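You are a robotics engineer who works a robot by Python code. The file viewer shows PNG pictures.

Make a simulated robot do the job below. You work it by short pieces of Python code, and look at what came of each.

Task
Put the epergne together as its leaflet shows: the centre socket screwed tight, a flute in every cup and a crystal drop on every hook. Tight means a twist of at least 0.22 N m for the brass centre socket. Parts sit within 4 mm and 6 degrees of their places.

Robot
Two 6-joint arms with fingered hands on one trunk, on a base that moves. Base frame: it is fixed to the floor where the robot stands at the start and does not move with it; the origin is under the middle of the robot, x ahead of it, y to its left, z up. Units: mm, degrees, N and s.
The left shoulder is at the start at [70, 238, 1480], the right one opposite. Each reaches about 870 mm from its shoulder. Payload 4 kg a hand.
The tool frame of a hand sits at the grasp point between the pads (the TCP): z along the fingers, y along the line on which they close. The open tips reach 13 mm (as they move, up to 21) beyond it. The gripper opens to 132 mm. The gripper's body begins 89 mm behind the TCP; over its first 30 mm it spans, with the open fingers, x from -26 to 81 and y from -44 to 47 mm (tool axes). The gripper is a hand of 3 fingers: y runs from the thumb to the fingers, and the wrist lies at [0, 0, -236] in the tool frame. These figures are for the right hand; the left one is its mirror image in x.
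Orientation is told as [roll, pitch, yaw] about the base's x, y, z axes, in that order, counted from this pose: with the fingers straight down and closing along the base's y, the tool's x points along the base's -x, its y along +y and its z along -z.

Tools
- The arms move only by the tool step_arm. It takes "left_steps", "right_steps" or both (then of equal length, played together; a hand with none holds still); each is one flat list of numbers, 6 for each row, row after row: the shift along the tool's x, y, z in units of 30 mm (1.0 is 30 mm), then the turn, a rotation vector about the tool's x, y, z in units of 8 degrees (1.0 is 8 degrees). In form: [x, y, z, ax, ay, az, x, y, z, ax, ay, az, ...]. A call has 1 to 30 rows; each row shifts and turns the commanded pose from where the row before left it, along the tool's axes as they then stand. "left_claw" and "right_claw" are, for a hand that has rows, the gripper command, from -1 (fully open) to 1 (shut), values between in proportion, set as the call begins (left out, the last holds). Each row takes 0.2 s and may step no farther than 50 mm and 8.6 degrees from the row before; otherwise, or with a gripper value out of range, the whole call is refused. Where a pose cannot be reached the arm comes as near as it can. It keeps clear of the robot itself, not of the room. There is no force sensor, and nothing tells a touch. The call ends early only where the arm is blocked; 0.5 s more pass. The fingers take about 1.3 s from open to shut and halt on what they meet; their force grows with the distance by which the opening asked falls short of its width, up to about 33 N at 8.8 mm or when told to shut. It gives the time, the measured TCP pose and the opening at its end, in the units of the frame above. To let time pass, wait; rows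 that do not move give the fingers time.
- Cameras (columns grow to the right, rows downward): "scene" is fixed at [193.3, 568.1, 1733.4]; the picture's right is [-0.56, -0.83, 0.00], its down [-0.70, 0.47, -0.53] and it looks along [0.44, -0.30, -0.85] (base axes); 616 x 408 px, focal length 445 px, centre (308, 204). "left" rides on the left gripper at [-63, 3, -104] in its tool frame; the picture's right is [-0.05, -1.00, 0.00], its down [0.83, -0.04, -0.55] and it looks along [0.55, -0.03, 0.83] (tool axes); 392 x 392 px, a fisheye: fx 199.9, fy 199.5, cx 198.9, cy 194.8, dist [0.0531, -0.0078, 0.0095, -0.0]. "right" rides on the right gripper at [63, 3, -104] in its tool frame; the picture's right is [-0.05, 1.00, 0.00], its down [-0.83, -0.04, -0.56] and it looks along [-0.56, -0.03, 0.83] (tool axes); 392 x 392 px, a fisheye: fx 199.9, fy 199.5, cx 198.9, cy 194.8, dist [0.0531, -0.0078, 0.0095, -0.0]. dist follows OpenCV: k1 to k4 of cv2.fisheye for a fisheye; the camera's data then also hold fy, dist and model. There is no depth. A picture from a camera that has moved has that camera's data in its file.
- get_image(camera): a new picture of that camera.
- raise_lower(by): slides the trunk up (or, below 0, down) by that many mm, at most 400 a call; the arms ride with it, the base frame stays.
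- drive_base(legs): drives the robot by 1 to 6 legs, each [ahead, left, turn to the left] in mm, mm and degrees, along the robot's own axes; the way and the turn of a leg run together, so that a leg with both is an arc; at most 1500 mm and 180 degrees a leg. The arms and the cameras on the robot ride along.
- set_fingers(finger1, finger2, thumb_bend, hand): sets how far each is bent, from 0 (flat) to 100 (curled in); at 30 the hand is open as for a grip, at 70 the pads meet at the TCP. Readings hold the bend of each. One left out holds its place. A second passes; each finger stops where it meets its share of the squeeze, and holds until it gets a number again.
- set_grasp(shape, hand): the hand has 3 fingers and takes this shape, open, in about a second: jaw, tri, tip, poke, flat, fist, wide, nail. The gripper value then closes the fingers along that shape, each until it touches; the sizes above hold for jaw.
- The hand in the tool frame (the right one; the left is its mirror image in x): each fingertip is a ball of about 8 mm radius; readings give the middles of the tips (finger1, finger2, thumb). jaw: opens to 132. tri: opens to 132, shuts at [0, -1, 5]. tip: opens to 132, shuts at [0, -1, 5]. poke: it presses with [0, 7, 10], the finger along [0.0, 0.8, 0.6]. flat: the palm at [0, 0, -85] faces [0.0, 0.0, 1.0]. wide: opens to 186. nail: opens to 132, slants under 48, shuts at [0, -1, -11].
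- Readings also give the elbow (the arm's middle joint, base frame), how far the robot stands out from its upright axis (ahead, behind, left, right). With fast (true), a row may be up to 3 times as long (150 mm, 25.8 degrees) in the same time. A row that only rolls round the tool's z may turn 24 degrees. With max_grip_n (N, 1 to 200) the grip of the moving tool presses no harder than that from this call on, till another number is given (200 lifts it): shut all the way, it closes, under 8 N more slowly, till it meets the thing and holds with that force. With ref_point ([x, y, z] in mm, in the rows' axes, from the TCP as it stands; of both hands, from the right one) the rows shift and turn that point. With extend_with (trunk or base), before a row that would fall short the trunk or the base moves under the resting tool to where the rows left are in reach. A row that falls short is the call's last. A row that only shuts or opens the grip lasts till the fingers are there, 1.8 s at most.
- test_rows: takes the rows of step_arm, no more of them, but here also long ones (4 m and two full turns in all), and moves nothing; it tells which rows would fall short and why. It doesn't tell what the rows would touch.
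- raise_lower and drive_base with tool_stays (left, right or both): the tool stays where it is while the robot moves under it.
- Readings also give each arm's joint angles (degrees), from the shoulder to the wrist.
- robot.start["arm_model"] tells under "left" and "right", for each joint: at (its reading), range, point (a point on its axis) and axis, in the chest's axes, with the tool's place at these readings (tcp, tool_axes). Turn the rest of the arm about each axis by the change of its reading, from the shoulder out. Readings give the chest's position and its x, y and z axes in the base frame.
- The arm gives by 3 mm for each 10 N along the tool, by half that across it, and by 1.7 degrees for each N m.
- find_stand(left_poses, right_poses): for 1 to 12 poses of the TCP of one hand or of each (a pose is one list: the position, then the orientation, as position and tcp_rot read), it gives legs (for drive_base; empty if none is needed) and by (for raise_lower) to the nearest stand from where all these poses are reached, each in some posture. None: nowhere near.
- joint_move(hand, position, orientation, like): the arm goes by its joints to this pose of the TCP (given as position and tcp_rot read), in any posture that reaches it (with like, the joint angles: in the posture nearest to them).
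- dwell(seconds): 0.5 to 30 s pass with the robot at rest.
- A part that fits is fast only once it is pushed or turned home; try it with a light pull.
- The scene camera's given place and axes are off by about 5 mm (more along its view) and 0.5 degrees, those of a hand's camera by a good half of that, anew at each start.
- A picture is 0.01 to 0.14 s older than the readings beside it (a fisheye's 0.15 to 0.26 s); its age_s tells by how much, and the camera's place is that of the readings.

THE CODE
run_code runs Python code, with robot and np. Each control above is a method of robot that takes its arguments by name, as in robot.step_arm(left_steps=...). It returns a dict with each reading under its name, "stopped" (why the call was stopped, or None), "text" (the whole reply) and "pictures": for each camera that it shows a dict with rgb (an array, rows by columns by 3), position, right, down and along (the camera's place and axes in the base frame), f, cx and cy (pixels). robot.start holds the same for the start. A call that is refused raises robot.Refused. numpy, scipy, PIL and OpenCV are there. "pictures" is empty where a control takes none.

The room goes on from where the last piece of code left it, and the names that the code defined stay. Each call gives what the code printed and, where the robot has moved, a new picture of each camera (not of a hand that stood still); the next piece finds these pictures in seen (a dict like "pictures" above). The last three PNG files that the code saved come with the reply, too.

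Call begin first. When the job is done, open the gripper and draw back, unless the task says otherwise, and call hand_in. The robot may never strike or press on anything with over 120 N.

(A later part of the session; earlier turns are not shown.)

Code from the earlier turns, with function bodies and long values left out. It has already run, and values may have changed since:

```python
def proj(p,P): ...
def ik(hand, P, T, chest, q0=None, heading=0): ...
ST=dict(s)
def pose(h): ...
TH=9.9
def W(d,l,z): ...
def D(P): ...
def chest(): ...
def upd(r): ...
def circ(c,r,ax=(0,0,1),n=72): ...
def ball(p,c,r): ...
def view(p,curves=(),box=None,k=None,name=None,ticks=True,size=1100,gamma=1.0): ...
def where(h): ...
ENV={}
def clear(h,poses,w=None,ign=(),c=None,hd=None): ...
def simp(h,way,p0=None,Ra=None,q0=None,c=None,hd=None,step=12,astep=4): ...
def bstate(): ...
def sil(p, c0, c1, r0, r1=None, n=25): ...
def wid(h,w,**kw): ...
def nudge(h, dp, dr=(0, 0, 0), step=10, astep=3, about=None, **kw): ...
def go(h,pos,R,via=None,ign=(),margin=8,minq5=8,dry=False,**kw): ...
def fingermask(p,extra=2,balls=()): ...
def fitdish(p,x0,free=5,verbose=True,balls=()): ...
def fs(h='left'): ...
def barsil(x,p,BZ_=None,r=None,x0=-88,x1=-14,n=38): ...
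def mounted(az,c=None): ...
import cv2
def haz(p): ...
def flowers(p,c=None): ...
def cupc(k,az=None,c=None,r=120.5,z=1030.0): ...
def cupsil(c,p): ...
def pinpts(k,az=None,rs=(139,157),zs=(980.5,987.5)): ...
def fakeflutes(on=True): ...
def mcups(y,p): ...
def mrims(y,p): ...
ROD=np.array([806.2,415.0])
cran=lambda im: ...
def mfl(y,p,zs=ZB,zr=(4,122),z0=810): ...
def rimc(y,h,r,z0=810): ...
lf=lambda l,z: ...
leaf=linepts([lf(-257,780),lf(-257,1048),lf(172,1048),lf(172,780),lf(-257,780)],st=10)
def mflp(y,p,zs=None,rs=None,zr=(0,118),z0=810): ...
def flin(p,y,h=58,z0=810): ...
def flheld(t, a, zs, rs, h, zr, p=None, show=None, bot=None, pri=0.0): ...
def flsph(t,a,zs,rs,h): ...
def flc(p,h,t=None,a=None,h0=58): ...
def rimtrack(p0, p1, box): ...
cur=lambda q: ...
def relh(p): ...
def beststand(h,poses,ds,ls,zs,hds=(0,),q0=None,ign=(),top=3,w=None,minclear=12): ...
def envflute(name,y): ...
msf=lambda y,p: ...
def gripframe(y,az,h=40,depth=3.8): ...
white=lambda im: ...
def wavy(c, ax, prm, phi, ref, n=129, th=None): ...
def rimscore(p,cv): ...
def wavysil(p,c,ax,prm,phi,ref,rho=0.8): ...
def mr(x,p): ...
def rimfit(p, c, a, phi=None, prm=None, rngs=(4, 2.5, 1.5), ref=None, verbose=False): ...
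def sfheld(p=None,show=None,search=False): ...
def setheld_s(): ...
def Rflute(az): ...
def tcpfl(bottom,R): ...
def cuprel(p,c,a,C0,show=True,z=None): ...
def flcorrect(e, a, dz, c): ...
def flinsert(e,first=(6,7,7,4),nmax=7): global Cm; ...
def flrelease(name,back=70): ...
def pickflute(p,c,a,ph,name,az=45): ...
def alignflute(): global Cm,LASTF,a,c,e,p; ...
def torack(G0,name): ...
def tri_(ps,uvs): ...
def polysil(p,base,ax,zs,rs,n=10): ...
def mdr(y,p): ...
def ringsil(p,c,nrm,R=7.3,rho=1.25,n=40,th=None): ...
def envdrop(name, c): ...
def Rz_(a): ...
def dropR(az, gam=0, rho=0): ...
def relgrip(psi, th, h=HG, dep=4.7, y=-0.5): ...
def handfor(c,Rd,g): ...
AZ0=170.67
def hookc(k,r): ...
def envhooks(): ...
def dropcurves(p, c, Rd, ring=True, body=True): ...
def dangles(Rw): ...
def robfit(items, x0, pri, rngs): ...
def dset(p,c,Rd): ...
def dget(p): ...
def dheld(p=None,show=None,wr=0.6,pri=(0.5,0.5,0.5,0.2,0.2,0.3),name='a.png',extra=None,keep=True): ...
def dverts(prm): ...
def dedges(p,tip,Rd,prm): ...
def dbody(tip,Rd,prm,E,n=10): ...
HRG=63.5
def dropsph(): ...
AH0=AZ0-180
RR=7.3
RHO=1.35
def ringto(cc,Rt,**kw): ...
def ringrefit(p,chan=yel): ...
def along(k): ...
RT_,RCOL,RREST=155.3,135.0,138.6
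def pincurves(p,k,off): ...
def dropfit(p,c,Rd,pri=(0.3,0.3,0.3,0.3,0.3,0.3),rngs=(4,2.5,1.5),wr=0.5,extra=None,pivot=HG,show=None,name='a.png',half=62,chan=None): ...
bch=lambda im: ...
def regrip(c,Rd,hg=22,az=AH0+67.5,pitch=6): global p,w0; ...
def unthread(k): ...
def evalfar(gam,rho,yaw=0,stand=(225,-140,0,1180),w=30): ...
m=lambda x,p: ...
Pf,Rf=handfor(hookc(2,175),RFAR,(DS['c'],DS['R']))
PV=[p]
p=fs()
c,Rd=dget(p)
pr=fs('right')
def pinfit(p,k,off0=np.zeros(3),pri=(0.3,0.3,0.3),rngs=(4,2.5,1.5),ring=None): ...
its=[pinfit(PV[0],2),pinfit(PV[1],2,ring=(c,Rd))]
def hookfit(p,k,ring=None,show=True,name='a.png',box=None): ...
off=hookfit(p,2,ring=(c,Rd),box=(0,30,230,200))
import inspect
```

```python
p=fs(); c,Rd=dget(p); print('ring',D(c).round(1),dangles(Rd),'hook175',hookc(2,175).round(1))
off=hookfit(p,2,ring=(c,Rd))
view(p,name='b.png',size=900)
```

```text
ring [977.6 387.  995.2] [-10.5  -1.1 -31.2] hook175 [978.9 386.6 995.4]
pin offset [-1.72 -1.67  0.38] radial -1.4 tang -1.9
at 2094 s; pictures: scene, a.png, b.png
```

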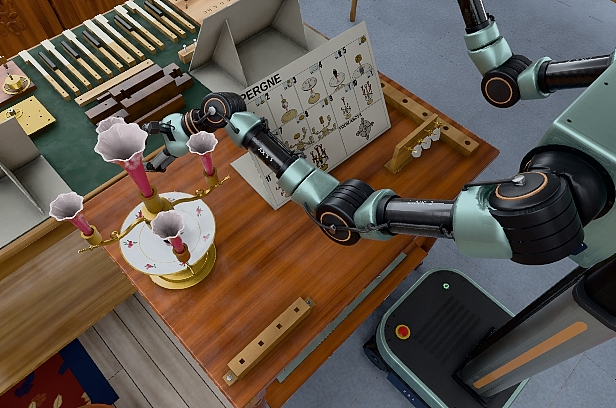

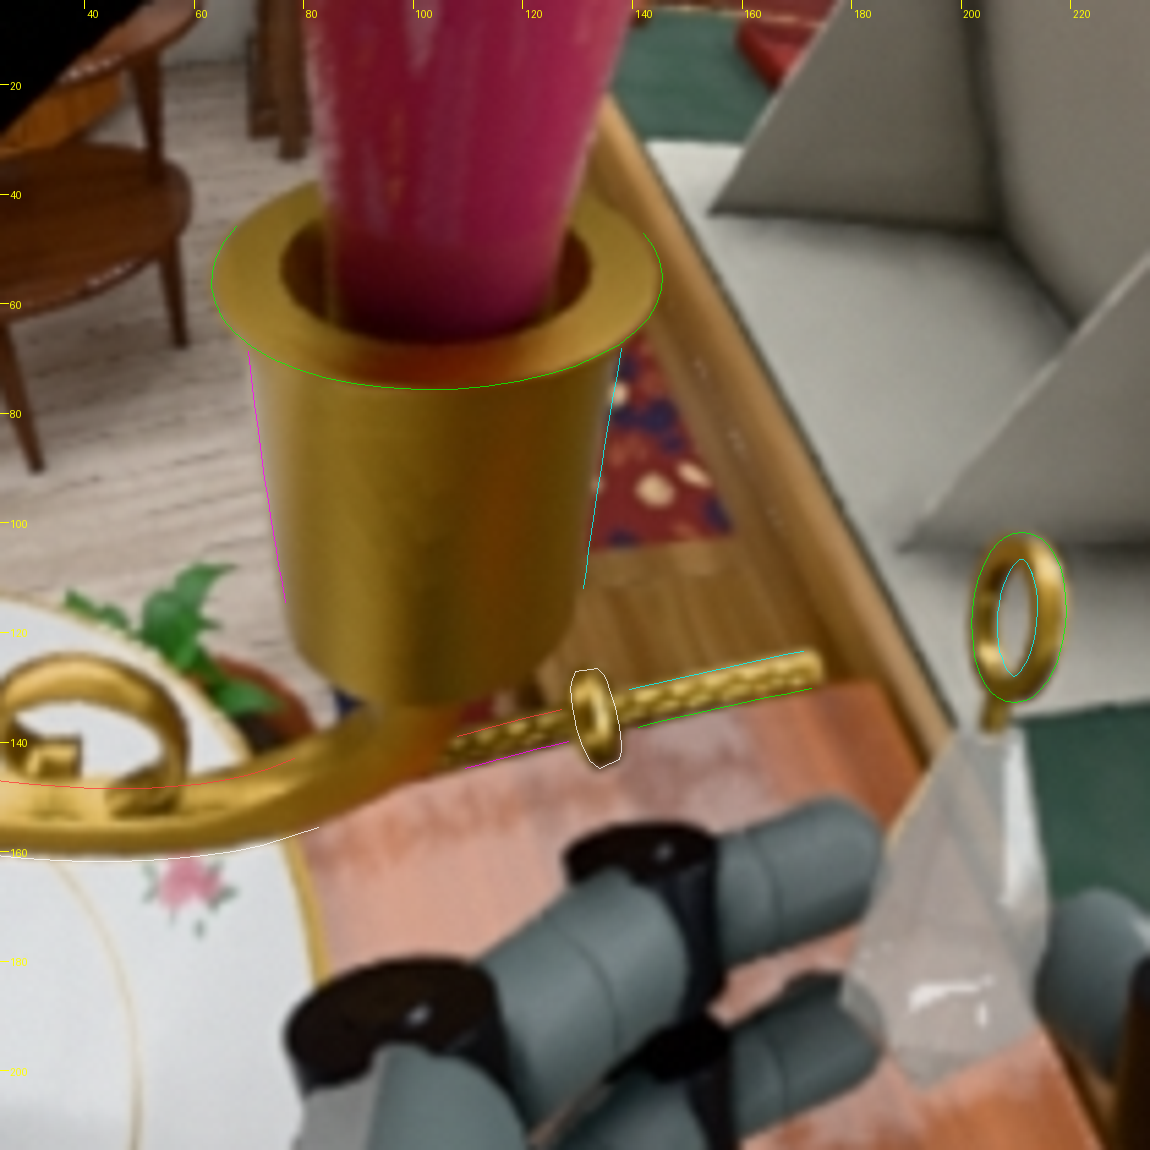

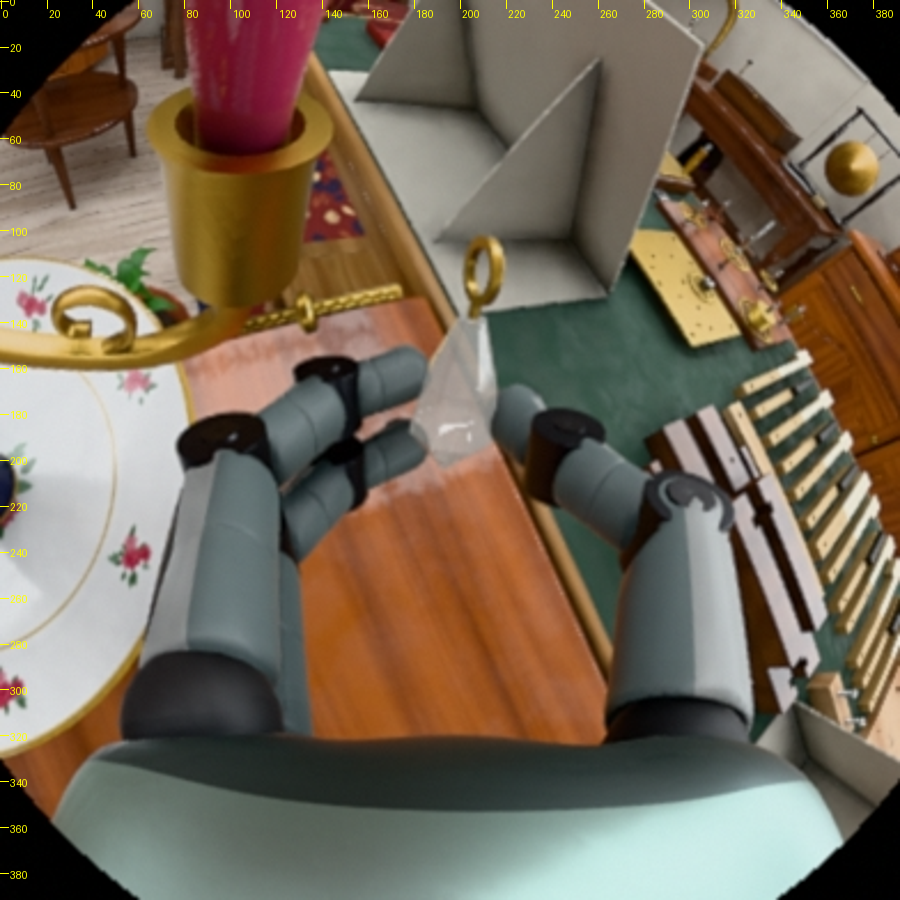

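```python
offF=np.array([-1.6,-1.8,0.45])
tg=hookc(2,162)+offF
nudge('left',tg-D(c),step=4)
p=fs(); c,Rd=dget(p); print('ring',D(c).round(1),dangles(Rd),'target',tg.round(1), ST['left_width'])
off=hookfit(p,2,ring=(c,Rd),box=(160,120,80))
rel=D(c)-(hookc(2,RT_)+off); a=along(2); print('ring - tip',rel.round(1),'along',(rel@a).round(1),'perp',(rel-(rel@a)*a).round(1))
view(p,name='b.png',size=900)
```

```text
ring [964.9 386.7 991. ] [-10.4  -1.1 -31.2] target [964.5 386.9 991.2] 16.3
pin offset [-1.19 -2.14  0.52] radial -0.8 tang -2.3
ring - tip [ 6.7 -1.   2.1] along -7.0 perp [ 0.1  0.1 -0.3]
at 2096 s; pictures: scene, left, a.png, b.png
```

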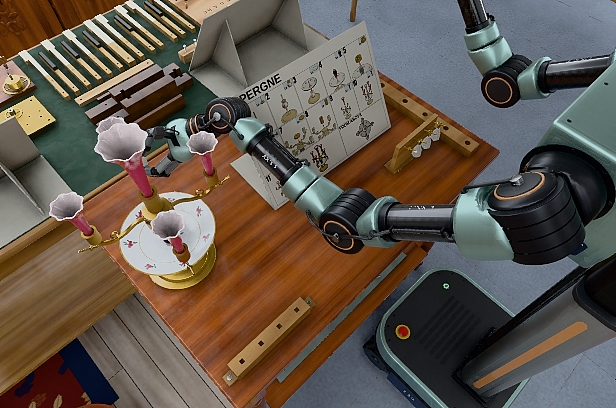

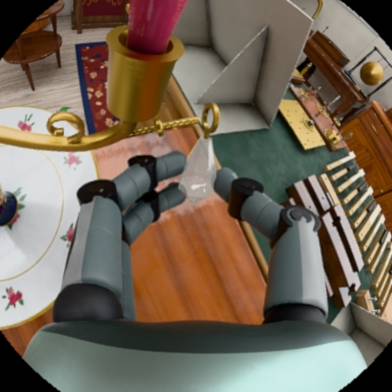

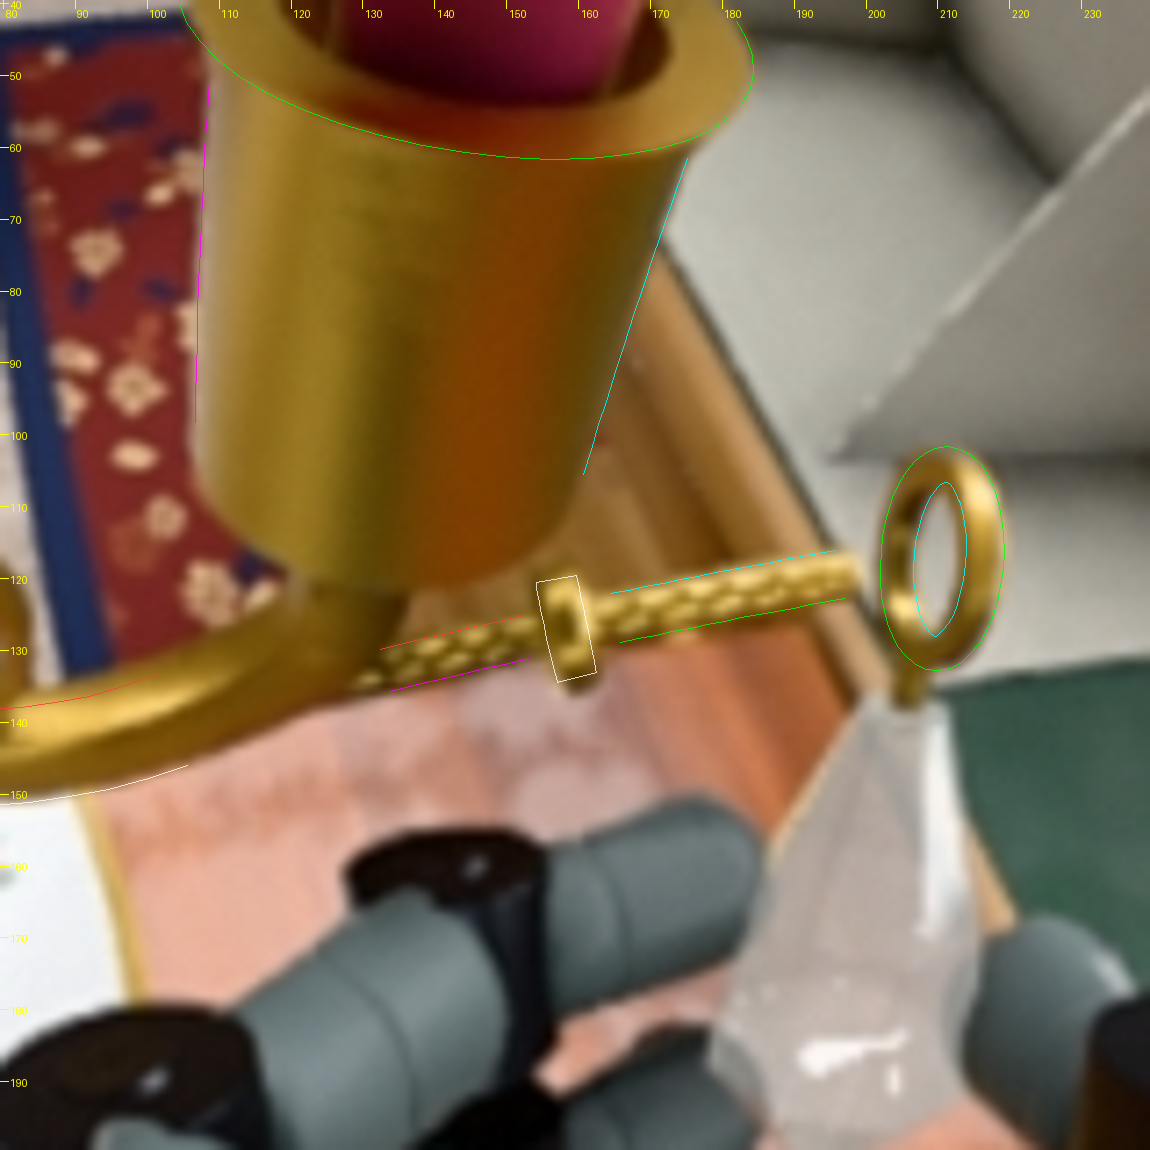

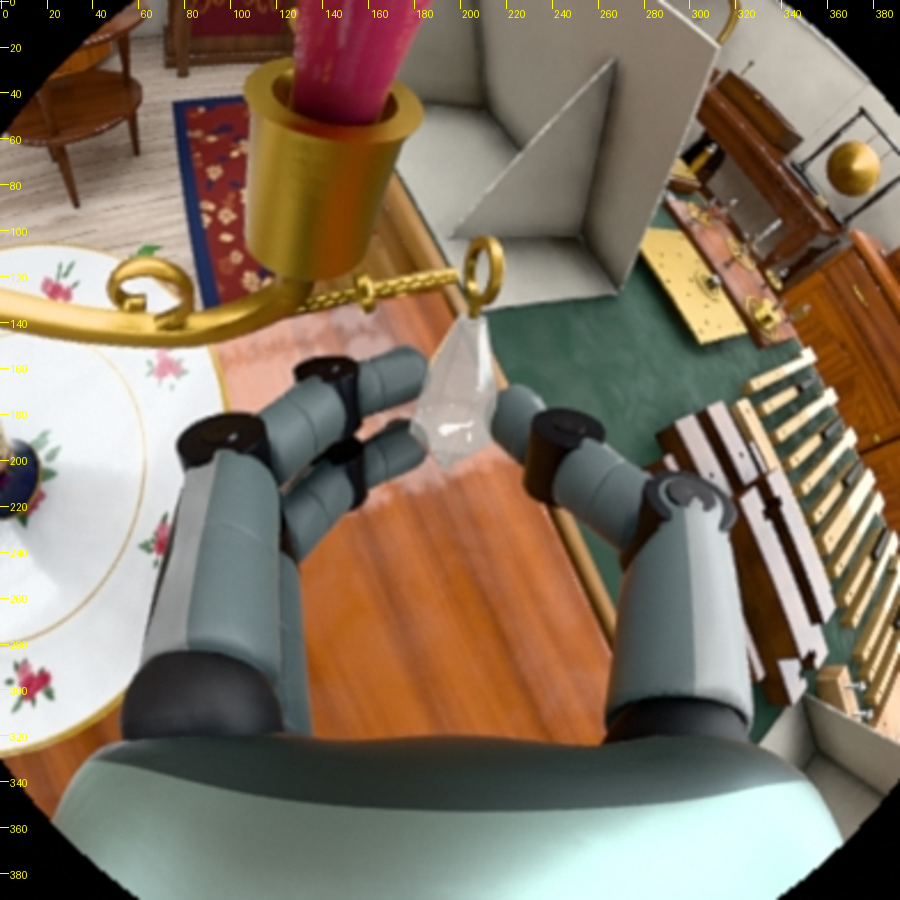

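```python
nudge('left',along(2)*12.5+[0,0,0.3],step=3)
p=fs(); c,Rd=dget(p); print('ring',D(c).round(1),dangles(Rd), ST['left_width'])
off=hookfit(p,2,ring=(c,Rd),box=(190,130,60))
rel=D(c)-(hookc(2,RT_)+off); a=along(2); print('ring - tip',rel.round(1),'along',(rel@a).round(1),'perp',(rel-(rel@a)*a).round(1))
view(p,box=(205,125,35),name='b.png',size=900)
```

```text
ring [953.3 390.  986.4] [-10.4  -1.1 -31.2] 16.3
pin offset [-1.21 -1.48  0.25] radial -1.0 tang -1.7
ring - tip [-4.9  1.7 -2.2] along 5.6 perp [ 0.3  0.8 -0.4]
at 2098 s; pictures: scene, left, a.png, b.png
```

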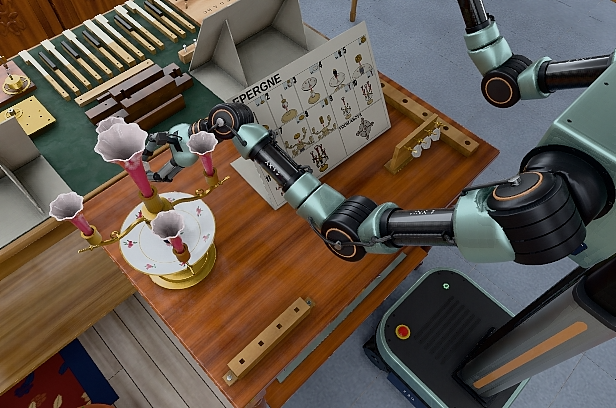

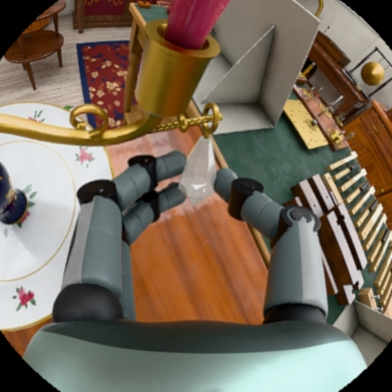

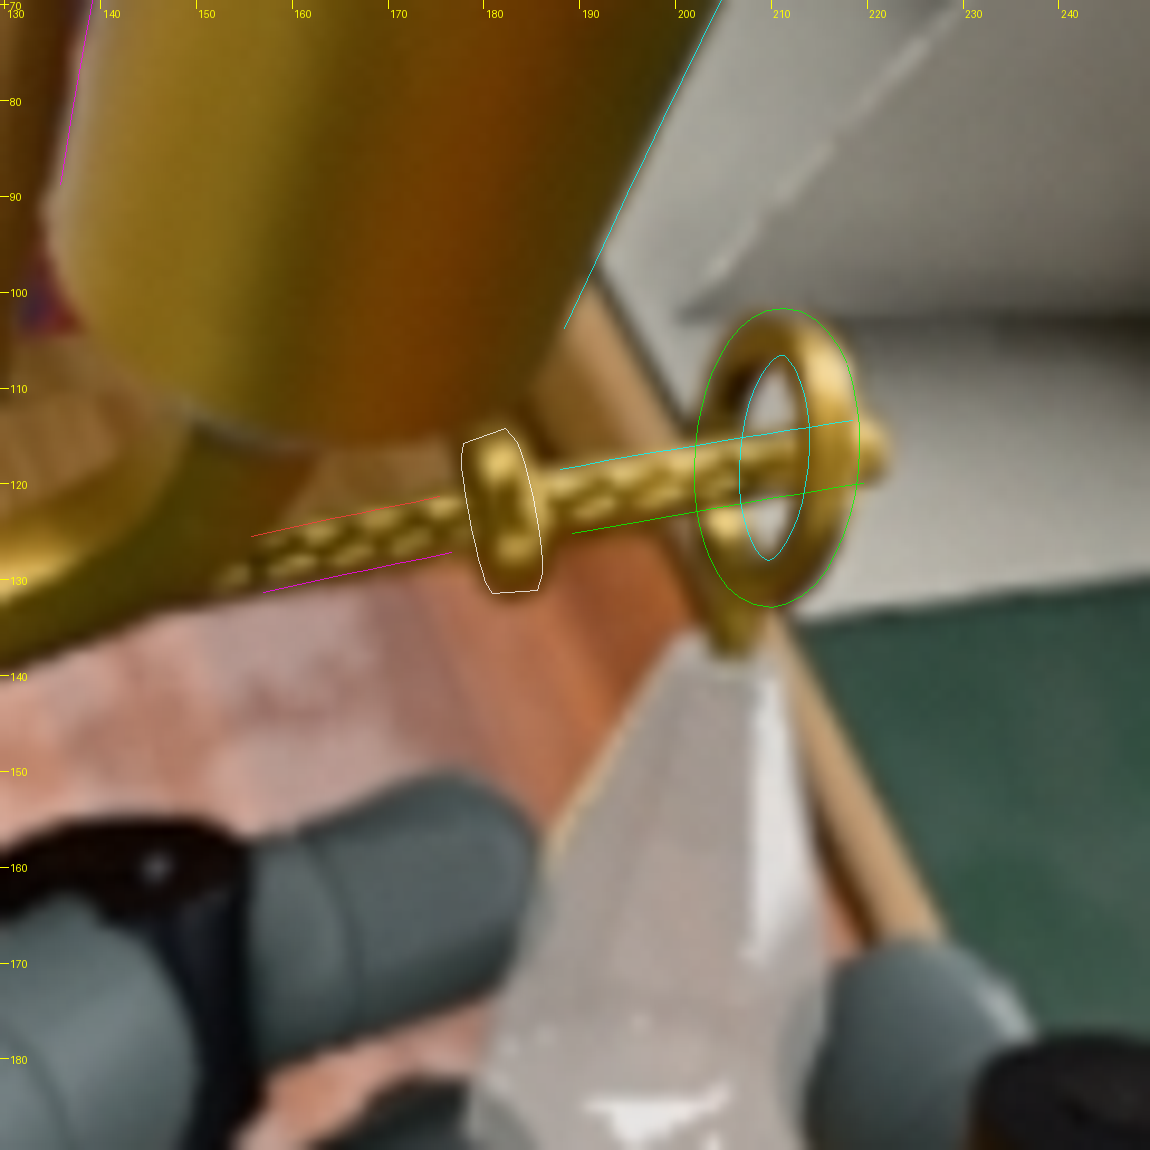

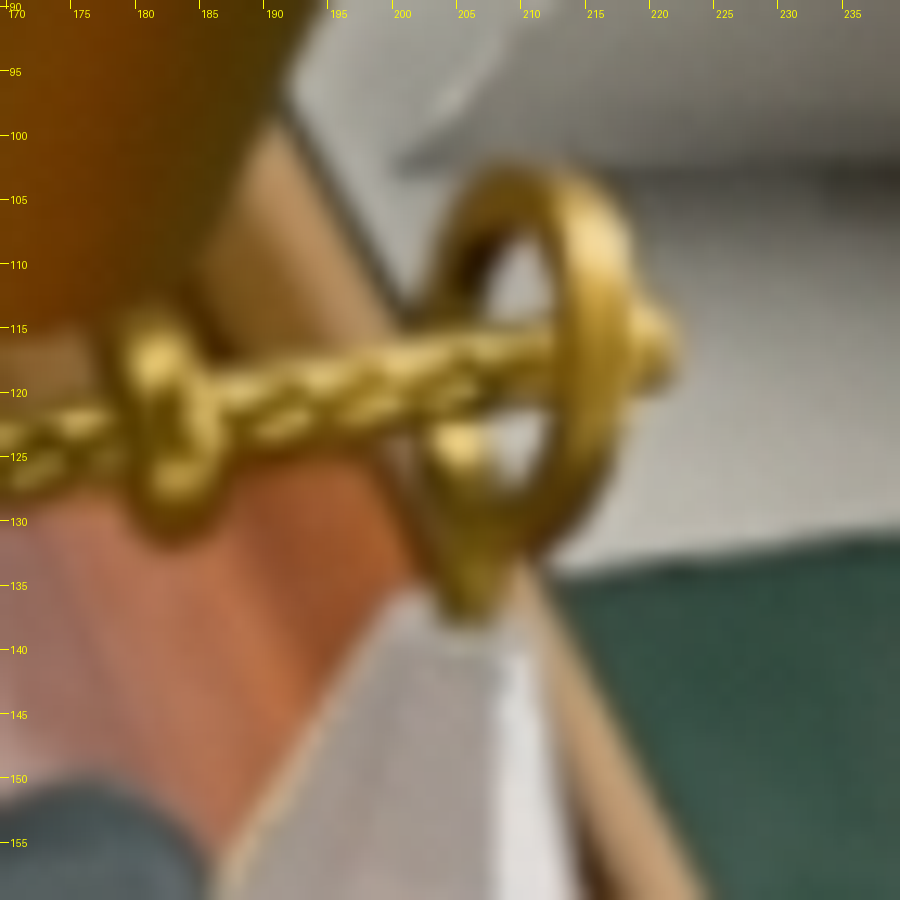

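```python
nudge('left',along(2)*9.5+[-0.1,-0.4,0.2],step=3)
p=fs(); c,Rd=dget(p); print('ring',D(c).round(1),dangles(Rd), ST['left_width'])
off=hookfit(p,2,ring=(c,Rd),box=(190,130,60),name='b.png')
rel=D(c)-(hookc(2,RT_)+off); a=along(2); print('ring - tip',rel.round(1),'along',(rel@a).round(1),'perp',(rel-(rel@a)*a).round(1))
view(p,name='a.png',size=900)
```

```text
ring [944.5 390.5 984. ] [-10.4  -1.1 -31.2] 16.3
pin offset [-0.78 -1.92  0.31] radial -0.5 tang -2.0
ring - tip [-14.2   2.6  -4.7] along 15.2 perp [-0.1  0.3  0.4]
at 2100 s; pictures: scene, left, b.png, a.png
```

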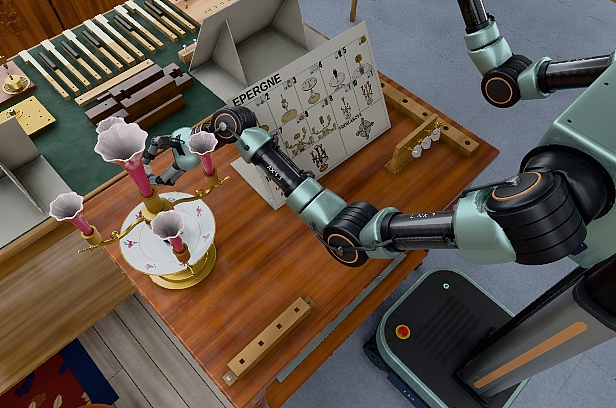

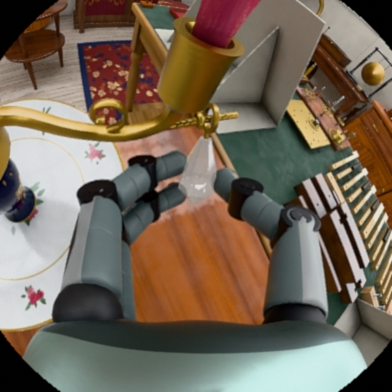

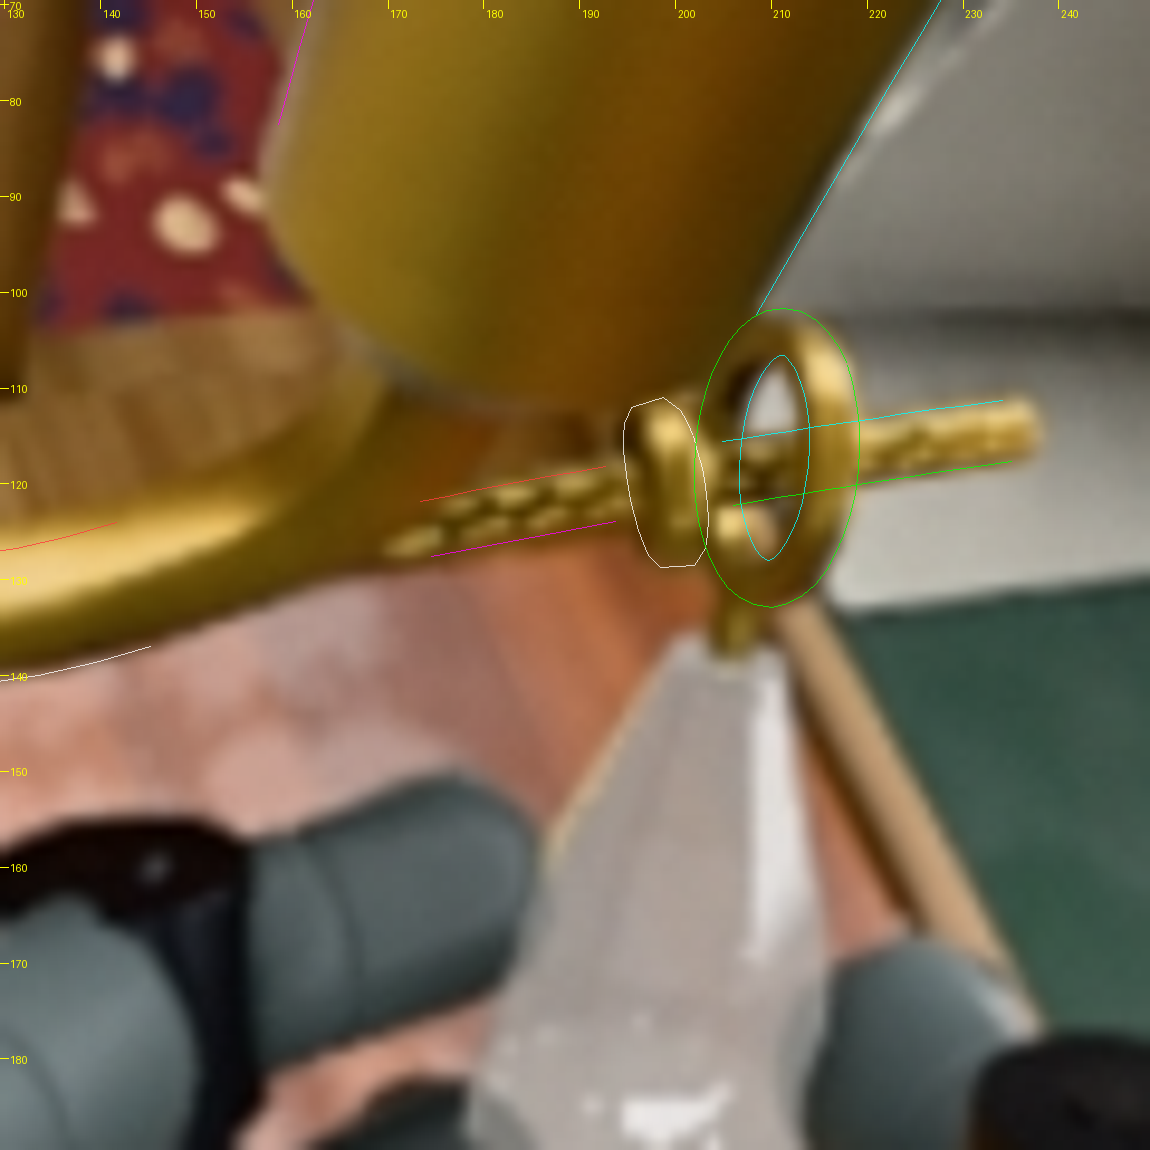

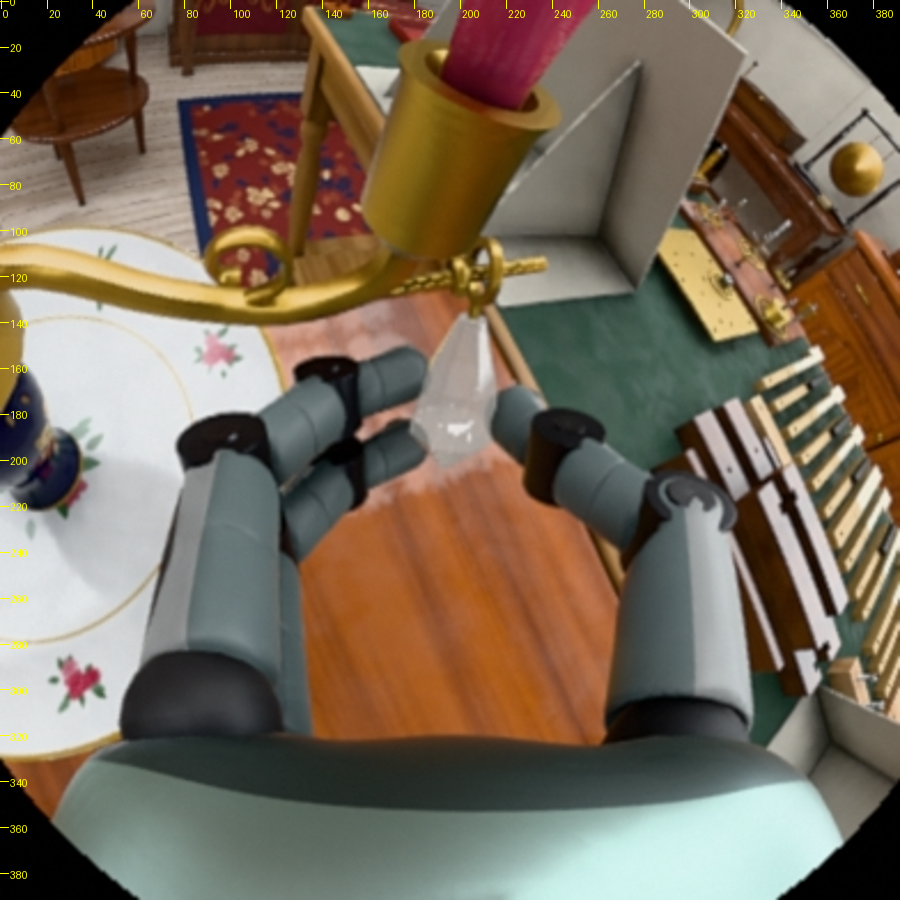

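```python
nudge('left',[-0.3,0,-3.4],step=2)
p=fs(); c,Rd=dget(p); print('ring',D(c).round(1),dangles(Rd), ST['left_width'])
view(p,ringsil(p,c,Rd[:,0],RR,RHO),box=(200,150,70),name='a.png',size=800)
wid('left',21.5); print(ST['left_width'])
p=fs(); view(p,ringsil(p,c,Rd[:,0],RR,RHO),box=(200,150,70),name='b.png',size=800)
```

```text
ring [944.2 390.  980.9] [-10.4  -1.1 -31.2] 16.3
19.1
at 2103 s; pictures: scene, left, a.png, b.png
```

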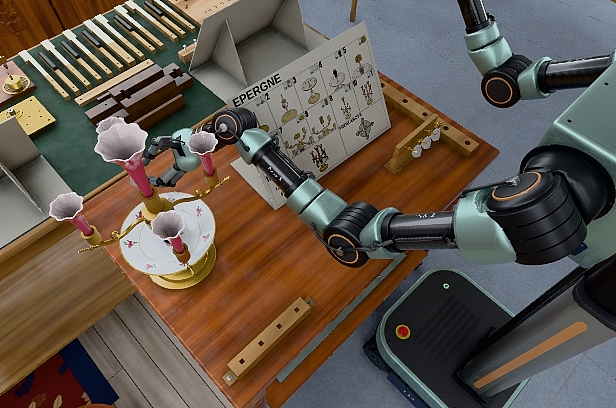

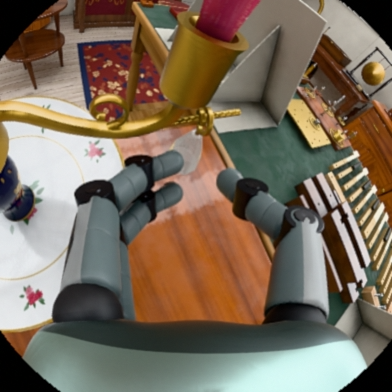

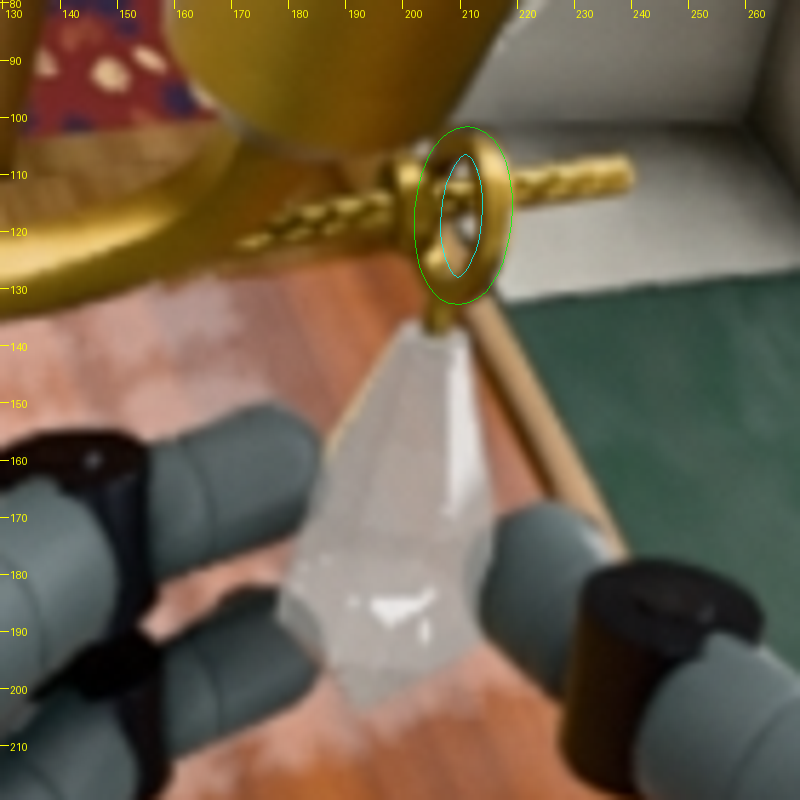

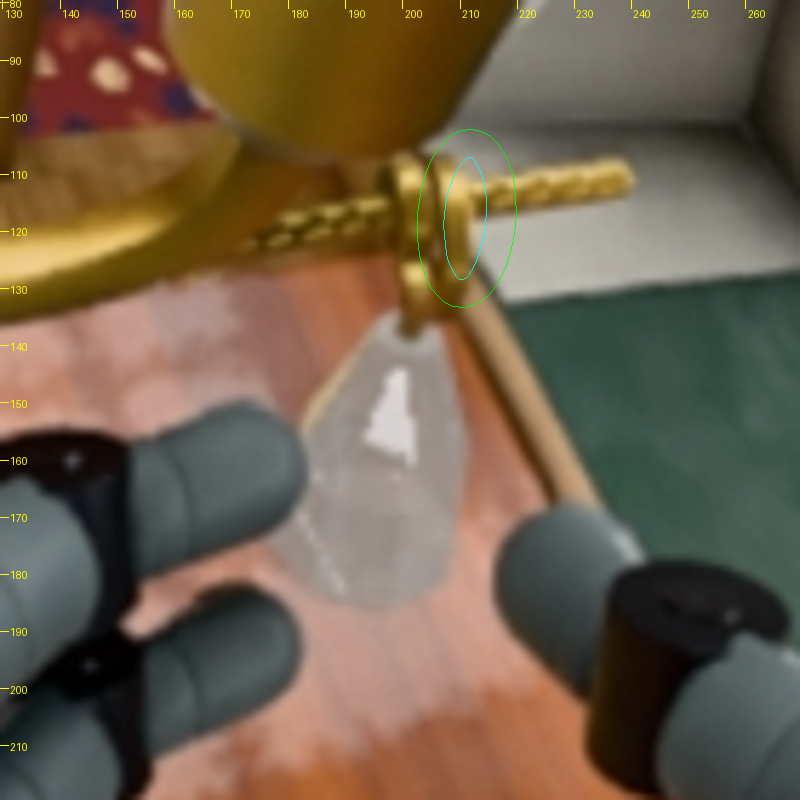

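```python
HELD=None
wid('left',28); print(ST['left_width'],ST['left_fingertips'])
upd(robot.dwell(seconds=3))
p=fs(); view(p,box=(200,150,70),name='a.png',size=900)
P_,R_=pose('left'); print(D(P_).round(1), Pf)
```

```text
26.5 [[-11.9, 22.0, 4.3], [12.1, 21.2, 4.5], [-0.2, -23.1, 4.9]]
[938.6 365.6 948.8] [973.6  362.03 963.24]
at 2107 s; pictures: scene, left, a.png
```

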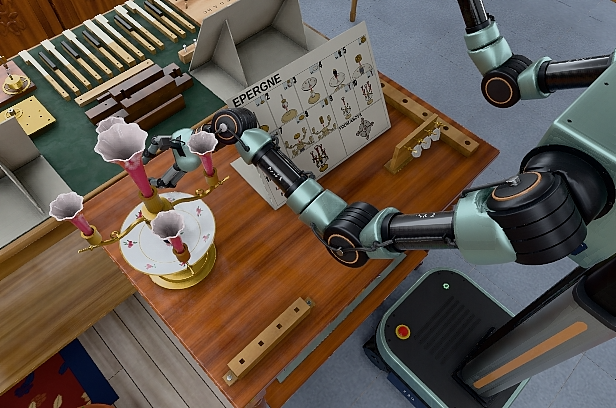

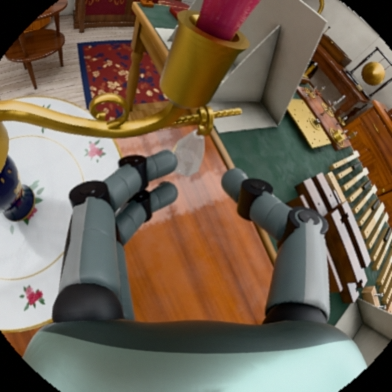

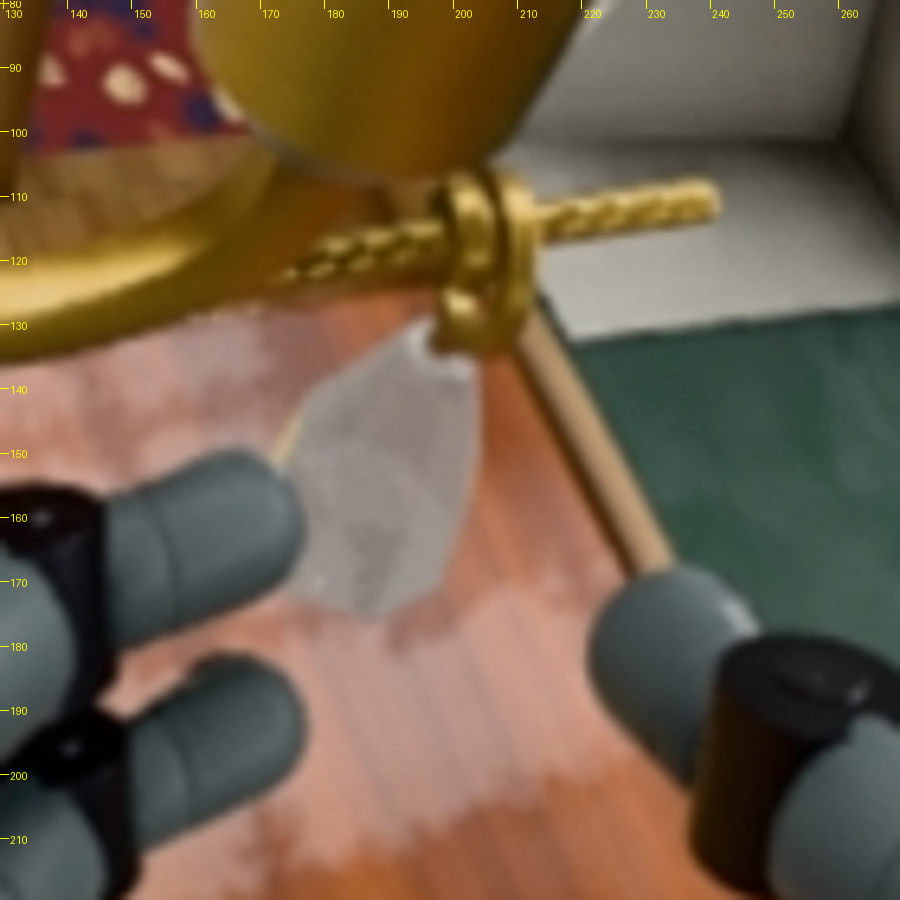

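```python
HELD={'left':None,'right':None}
cF=hookc(2,RREST)+[-1.1,-1.7,0]; cF[2]=978.2
envdrop('hung2',cF+[1.5,0,0])
P_,R_=pose('left'); P0=D(P_)
for v in ([(0,-8,0),(20,-16,10)],[(4,-8,2),(20,-14,10)],[(6,-10,3),(25,-14,12)]):
    via=[(P0+np.array(a),R_) for a in v]+[(Pf+[13,-5,8],R_),(Pf+[20,-8,35],R_)]
    go('left',Pf+[22,-22,110],R_,via=via,dry=True)
print(list(ENV))
```

```text
err 0.0 minq5 62 dq 4 qend [ 57.  10.   0.  58. -34. -72. 155.] clear {'hung2': (3.7, 'fing', 1), 'm2': (8.3, 'fing', 6), 'leaflet': (8.6, 'hand', 5), 'dish': (19.1, 'fing', 0), 'm1': (23.0, 'hand', 0), 'f2': (27.4, 'fing', 9), 'f1': (28.9, 'hand', 0)}
err 0.0 minq5 62 dq 4 qend [ 57.  10.   0.  58. -34. -72. 155.] clear {'hung2': (2.3, 'fing', 1), 'm2': (8.3, 'fing', 6), 'leaflet': (8.6, 'hand', 5), 'dish': (22.5, 'fing', 0), 'm1': (26.4, 'hand', 0), 'f2': (27.4, 'fing', 9), 'f1': (30.3, 'hand', 0)}
err 0.0 minq5 62 dq 3 qend [ 57.  10.   0.  58. -34. -72. 155.] clear {'hung2': (2.4, 'fing', 0), 'm2': (8.3, 'fing', 7), 'leaflet': (8.6, 'hand', 6), 'dish': (20.9, 'fing', 0), 'm1': (23.8, 'hand', 0), 'f2': (27.4, 'fing', 10), 'f1': (27.7, 'hand', 0)}
['table', 'bench', 'leaflet', 'fluterack', 'droprack', 'drop0', 'drop1', 'drop2', 'armrack', 'rod', 'foot', 'knop', 'dish', 'bal', 'hub', 'cap', 'socket', 'm0', 'm1', 'm2', 'm3', 'table2', 'f4', 'f2', 'f3', 'f1', 'f0', 'rackpins', 'hung2']
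at 2107 s; pictures: scene
```

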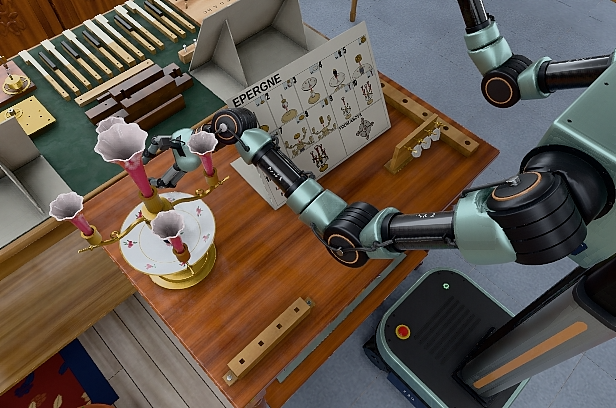

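```python
q0=np.array(ST['left_joint angles'])
def clr(off_,R=R_,w=None):
    P=W(*(P0+np.array(off_,float))); q,e=ik('left',P,R,chest(),q0,bstate()[2]+TH if False else None) if False else ik('left',P,R)
    return clear('left',[(P,R,q)],w=w)
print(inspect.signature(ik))
for dz in (0,10,25):
  for dl in (-4,-10,-16):
    s=''
    for dd in (0,10,20,30,40):
        cl=clr((dd,dl,dz)); s+=' | %d: '%dd+' '.join('%s %.0f'%(k,v[0]) for k,v in list(cl.items())[:2])
    print(dz,dl,s)
```

```text
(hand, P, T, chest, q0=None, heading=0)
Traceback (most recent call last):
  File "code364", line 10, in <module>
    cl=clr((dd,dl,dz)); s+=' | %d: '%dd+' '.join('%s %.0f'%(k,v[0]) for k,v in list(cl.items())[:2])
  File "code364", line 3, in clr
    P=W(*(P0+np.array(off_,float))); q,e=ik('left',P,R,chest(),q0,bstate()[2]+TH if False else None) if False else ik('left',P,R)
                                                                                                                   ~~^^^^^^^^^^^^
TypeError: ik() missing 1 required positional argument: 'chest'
at 2107 s; pictures: none, as the robot has not moved
```

```python
def clr(off_,R=R_,w=None):
    out,E=simp('left',[(W(*(P0+np.array(off_,float))),R)]); return clear('left',out[-1:],w=w)
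for dz in (0,10,25):
  for dl in (-4,-10,-16):
    s=''
    for dd in (0,10,20,30,40):
        cl=clr((dd,dl,dz)); s+=' | %d: '%dd+' '.join('%s %.0f'%(k,v[0]) for k,v in list(cl.items())[:2])
    print(dz,dl,s)
```

```text
0 -4  | 0: hung2 4 m2 16 | 10: hung2 -4 m2 16 | 20: hung2 -8 m2 18 | 30: hung2 -5 leaflet 12 | 40: hung2 -1 leaflet 7
0 -10  | 0: hung2 7 dish 20 | 10: hung2 0 m2 22 | 20: hung2 -2 leaflet 15 | 30: hung2 0 leaflet 8 | 40: leaflet 2 hung2 4
0 -16  | 0: hung2 11 dish 21 | 10: hung2 6 leaflet 19 | 20: hung2 3 leaflet 12 | 30: leaflet 5 hung2 5 | 40: leaflet -2 hung2 9
10 -4  | 0: hung2 7 m2 10 | 10: hung2 -0 m2 12 | 20: hung2 -4 m2 13 | 30: hung2 -2 m2 13 | 40: hung2 2 leaflet 10
10 -10  | 0: hung2 10 m2 16 | 10: hung2 4 m2 17 | 20: hung2 1 m2 18 | 30: hung2 4 leaflet 12 | 40: leaflet 6 hung2 7
10 -16  | 0: hung2 14 m2 21 | 10: hung2 9 m2 22 | 20: hung2 7 leaflet 16 | 30: leaflet 9 hung2 9 | 40: leaflet 2 hung2 13
25 -4  | 0: m2 5 hung2 13 | 10: m2 4 hung2 4 | 20: hung2 0 m2 3 | 30: hung2 3 m2 4 | 40: m2 6 hung2 7
25 -10  | 0: m2 10 hung2 16 | 10: hung2 9 m2 9 | 20: hung2 6 m2 8 | 30: hung2 9 m2 9 | 40: m2 11 hung2 12
25 -16  | 0: m2 16 hung2 19 | 10: hung2 14 m2 14 | 20: hung2 12 m2 13 | 30: hung2 14 m2 15 | 40: leaflet 10 m2 16
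at 2107 s; pictures: none, as the robot has not moved
```

```python
best=None
for v in ([(0,-9,3),(3,-16,16),(14,-19,32),(26,-24,55),(40,-26,90),(55,-26,125)],
          [(0,-9,3),(3,-18,16),(12,-22,32),(22,-27,55),(36,-30,90),(55,-30,125)],
          [(0,-9,3),(4,-18,16),(16,-22,32),(30,-26,55),(48,-28,90),(57,-26,125)]):
    via=[(P0+np.array(a),R_) for a in v]
    go('left',via[-1][0],R_,via=via[:-1],dry=True)
```

```text
err 0.0 minq5 68 dq 2 qend [ 57.  10.   0.  59. -34. -73. 155.] clear {'hung2': (7.3, 'fing', 0), 'm2': (14.7, 'fing', 4), 'dish': (22.1, 'fing', 0), 'm1': (23.7, 'hand', 0), 'f2': (27.3, 'fing', 15), 'leaflet': (28.9, 'hand', 5), 'f1': (29.1, 'hand', 1)}
err 0.0 minq5 68 dq 2 qend [ 57.   9.   0.  59. -35. -73. 155.] clear {'hung2': (7.3, 'fing', 0), 'm2': (17.4, 'fing', 4), 'dish': (22.1, 'fing', 0), 'm1': (23.7, 'hand', 0), 'leaflet': (27.8, 'hand', 5), 'f1': (29.1, 'hand', 0), 'f2': (30.8, 'fing', 15)}
err 0.0 minq5 68 dq 2 qend [ 57.  10.   0.  58. -34. -72. 155.] clear {'hung2': (7.3, 'fing', 0), 'm2': (17.4, 'fing', 4), 'dish': (22.1, 'fing', 0), 'm1': (23.7, 'hand', 0), 'leaflet': (25.5, 'hand', 5), 'f2': (27.6, 'fing', 15), 'f1': (29.1, 'hand', 0)}
at 2107 s; pictures: scene
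```

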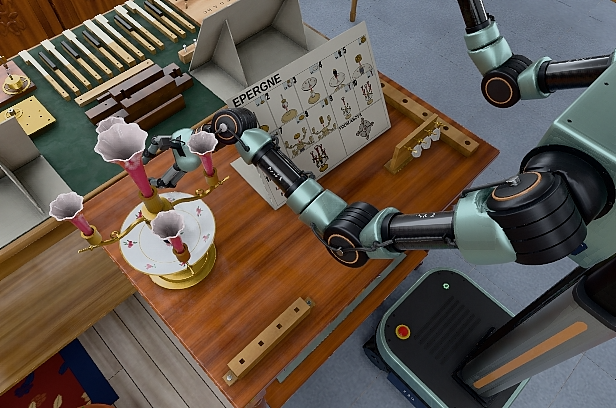

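```python
v=[(0,-9,3),(3,-18,16),(12,-22,32)]
via=[(P0+np.array(a),R_) for a in v]
go('left',via[-1][0],R_,via=via[:-1],margin=6,step=5)
p=fs(); pA=p
c,Rd,x,good=dropfit(p,W(*cF),dropR(AH0),pri=(0.8,0.8,0.8,5,5,5),wr=0.5,chan=bch,pivot=HRG,show=pincurves(p,2,offF),name='a.png',half=50)
print(D(c).round(1),dangles(Rd),good, cF.round(1))
view(p,name='b.png',size=900)
```

```text
[942.1 390.5 978.1] [-19.2  -0.   -0. ] [8, 27] [941.9 390.8 978.2]
at 2110 s; pictures: scene, left, a.png, b.png
```

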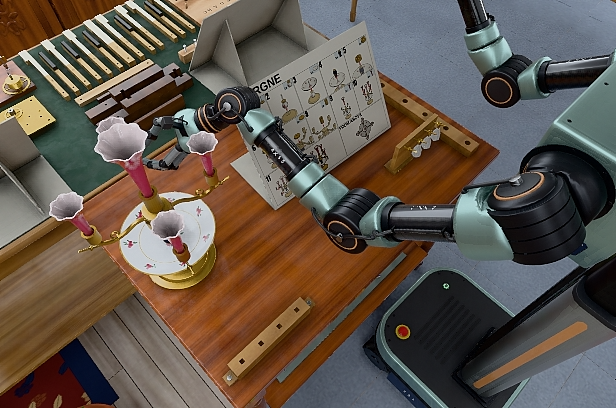

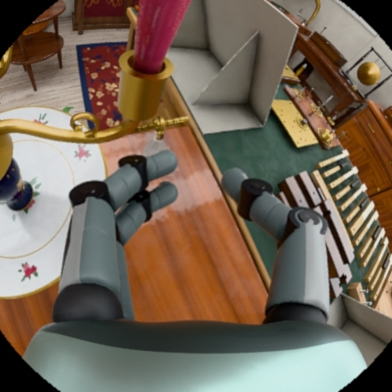

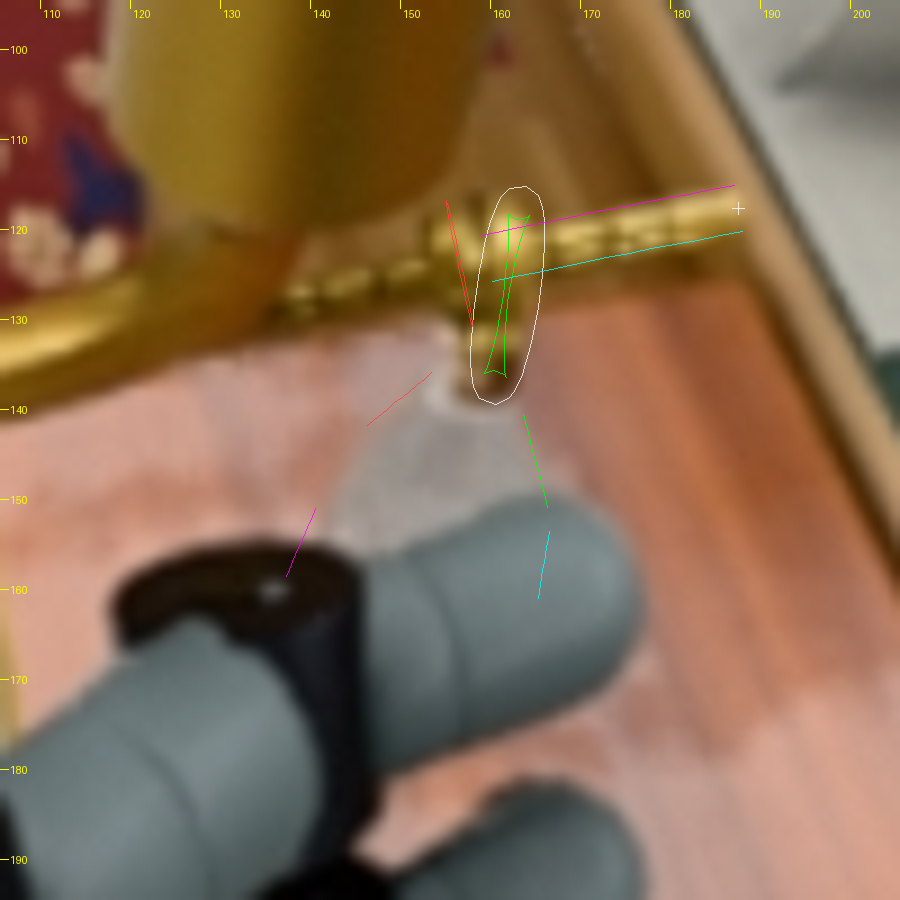

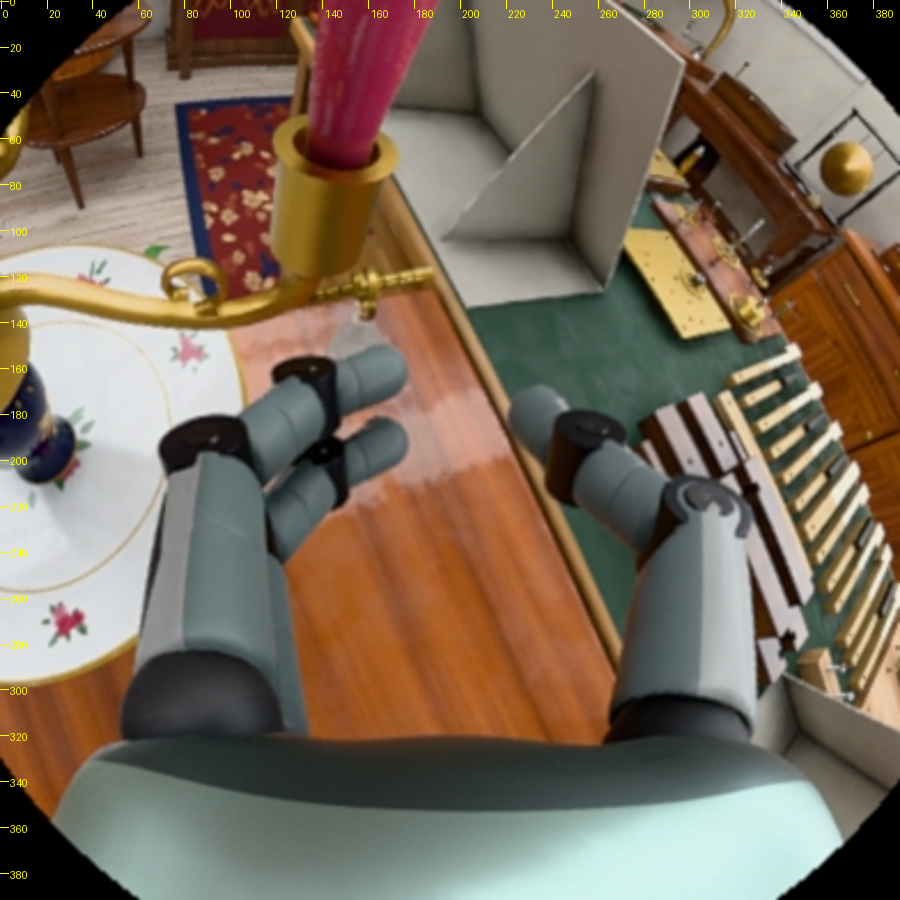

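```python
v=[(22,-27,55)]
go('left',P0+np.array(v[0]),R_,margin=6,step=6)
p=fs(); pB=p
view(p,box=(*proj(p,W(*(cF-[0,0,15]))[None])[0],40),name='a.png',size=900)
go('left',P0+np.array((45,-28,95)),R_,margin=6,step=8)
p=fs(); pC=p
view(p,box=(*proj(p,W(*(cF-[0,0,15]))[None])[0],40),name='b.png',size=900)
print(D(pA['position']).round(0),D(pB['position']).round(0),D(pC['position']).round(0))
```

```text
[ 891.  310. 1086.] [ 900.  305. 1109.] [ 924.  304. 1148.]
at 2114 s; pictures: scene, left, a.png, b.png
```

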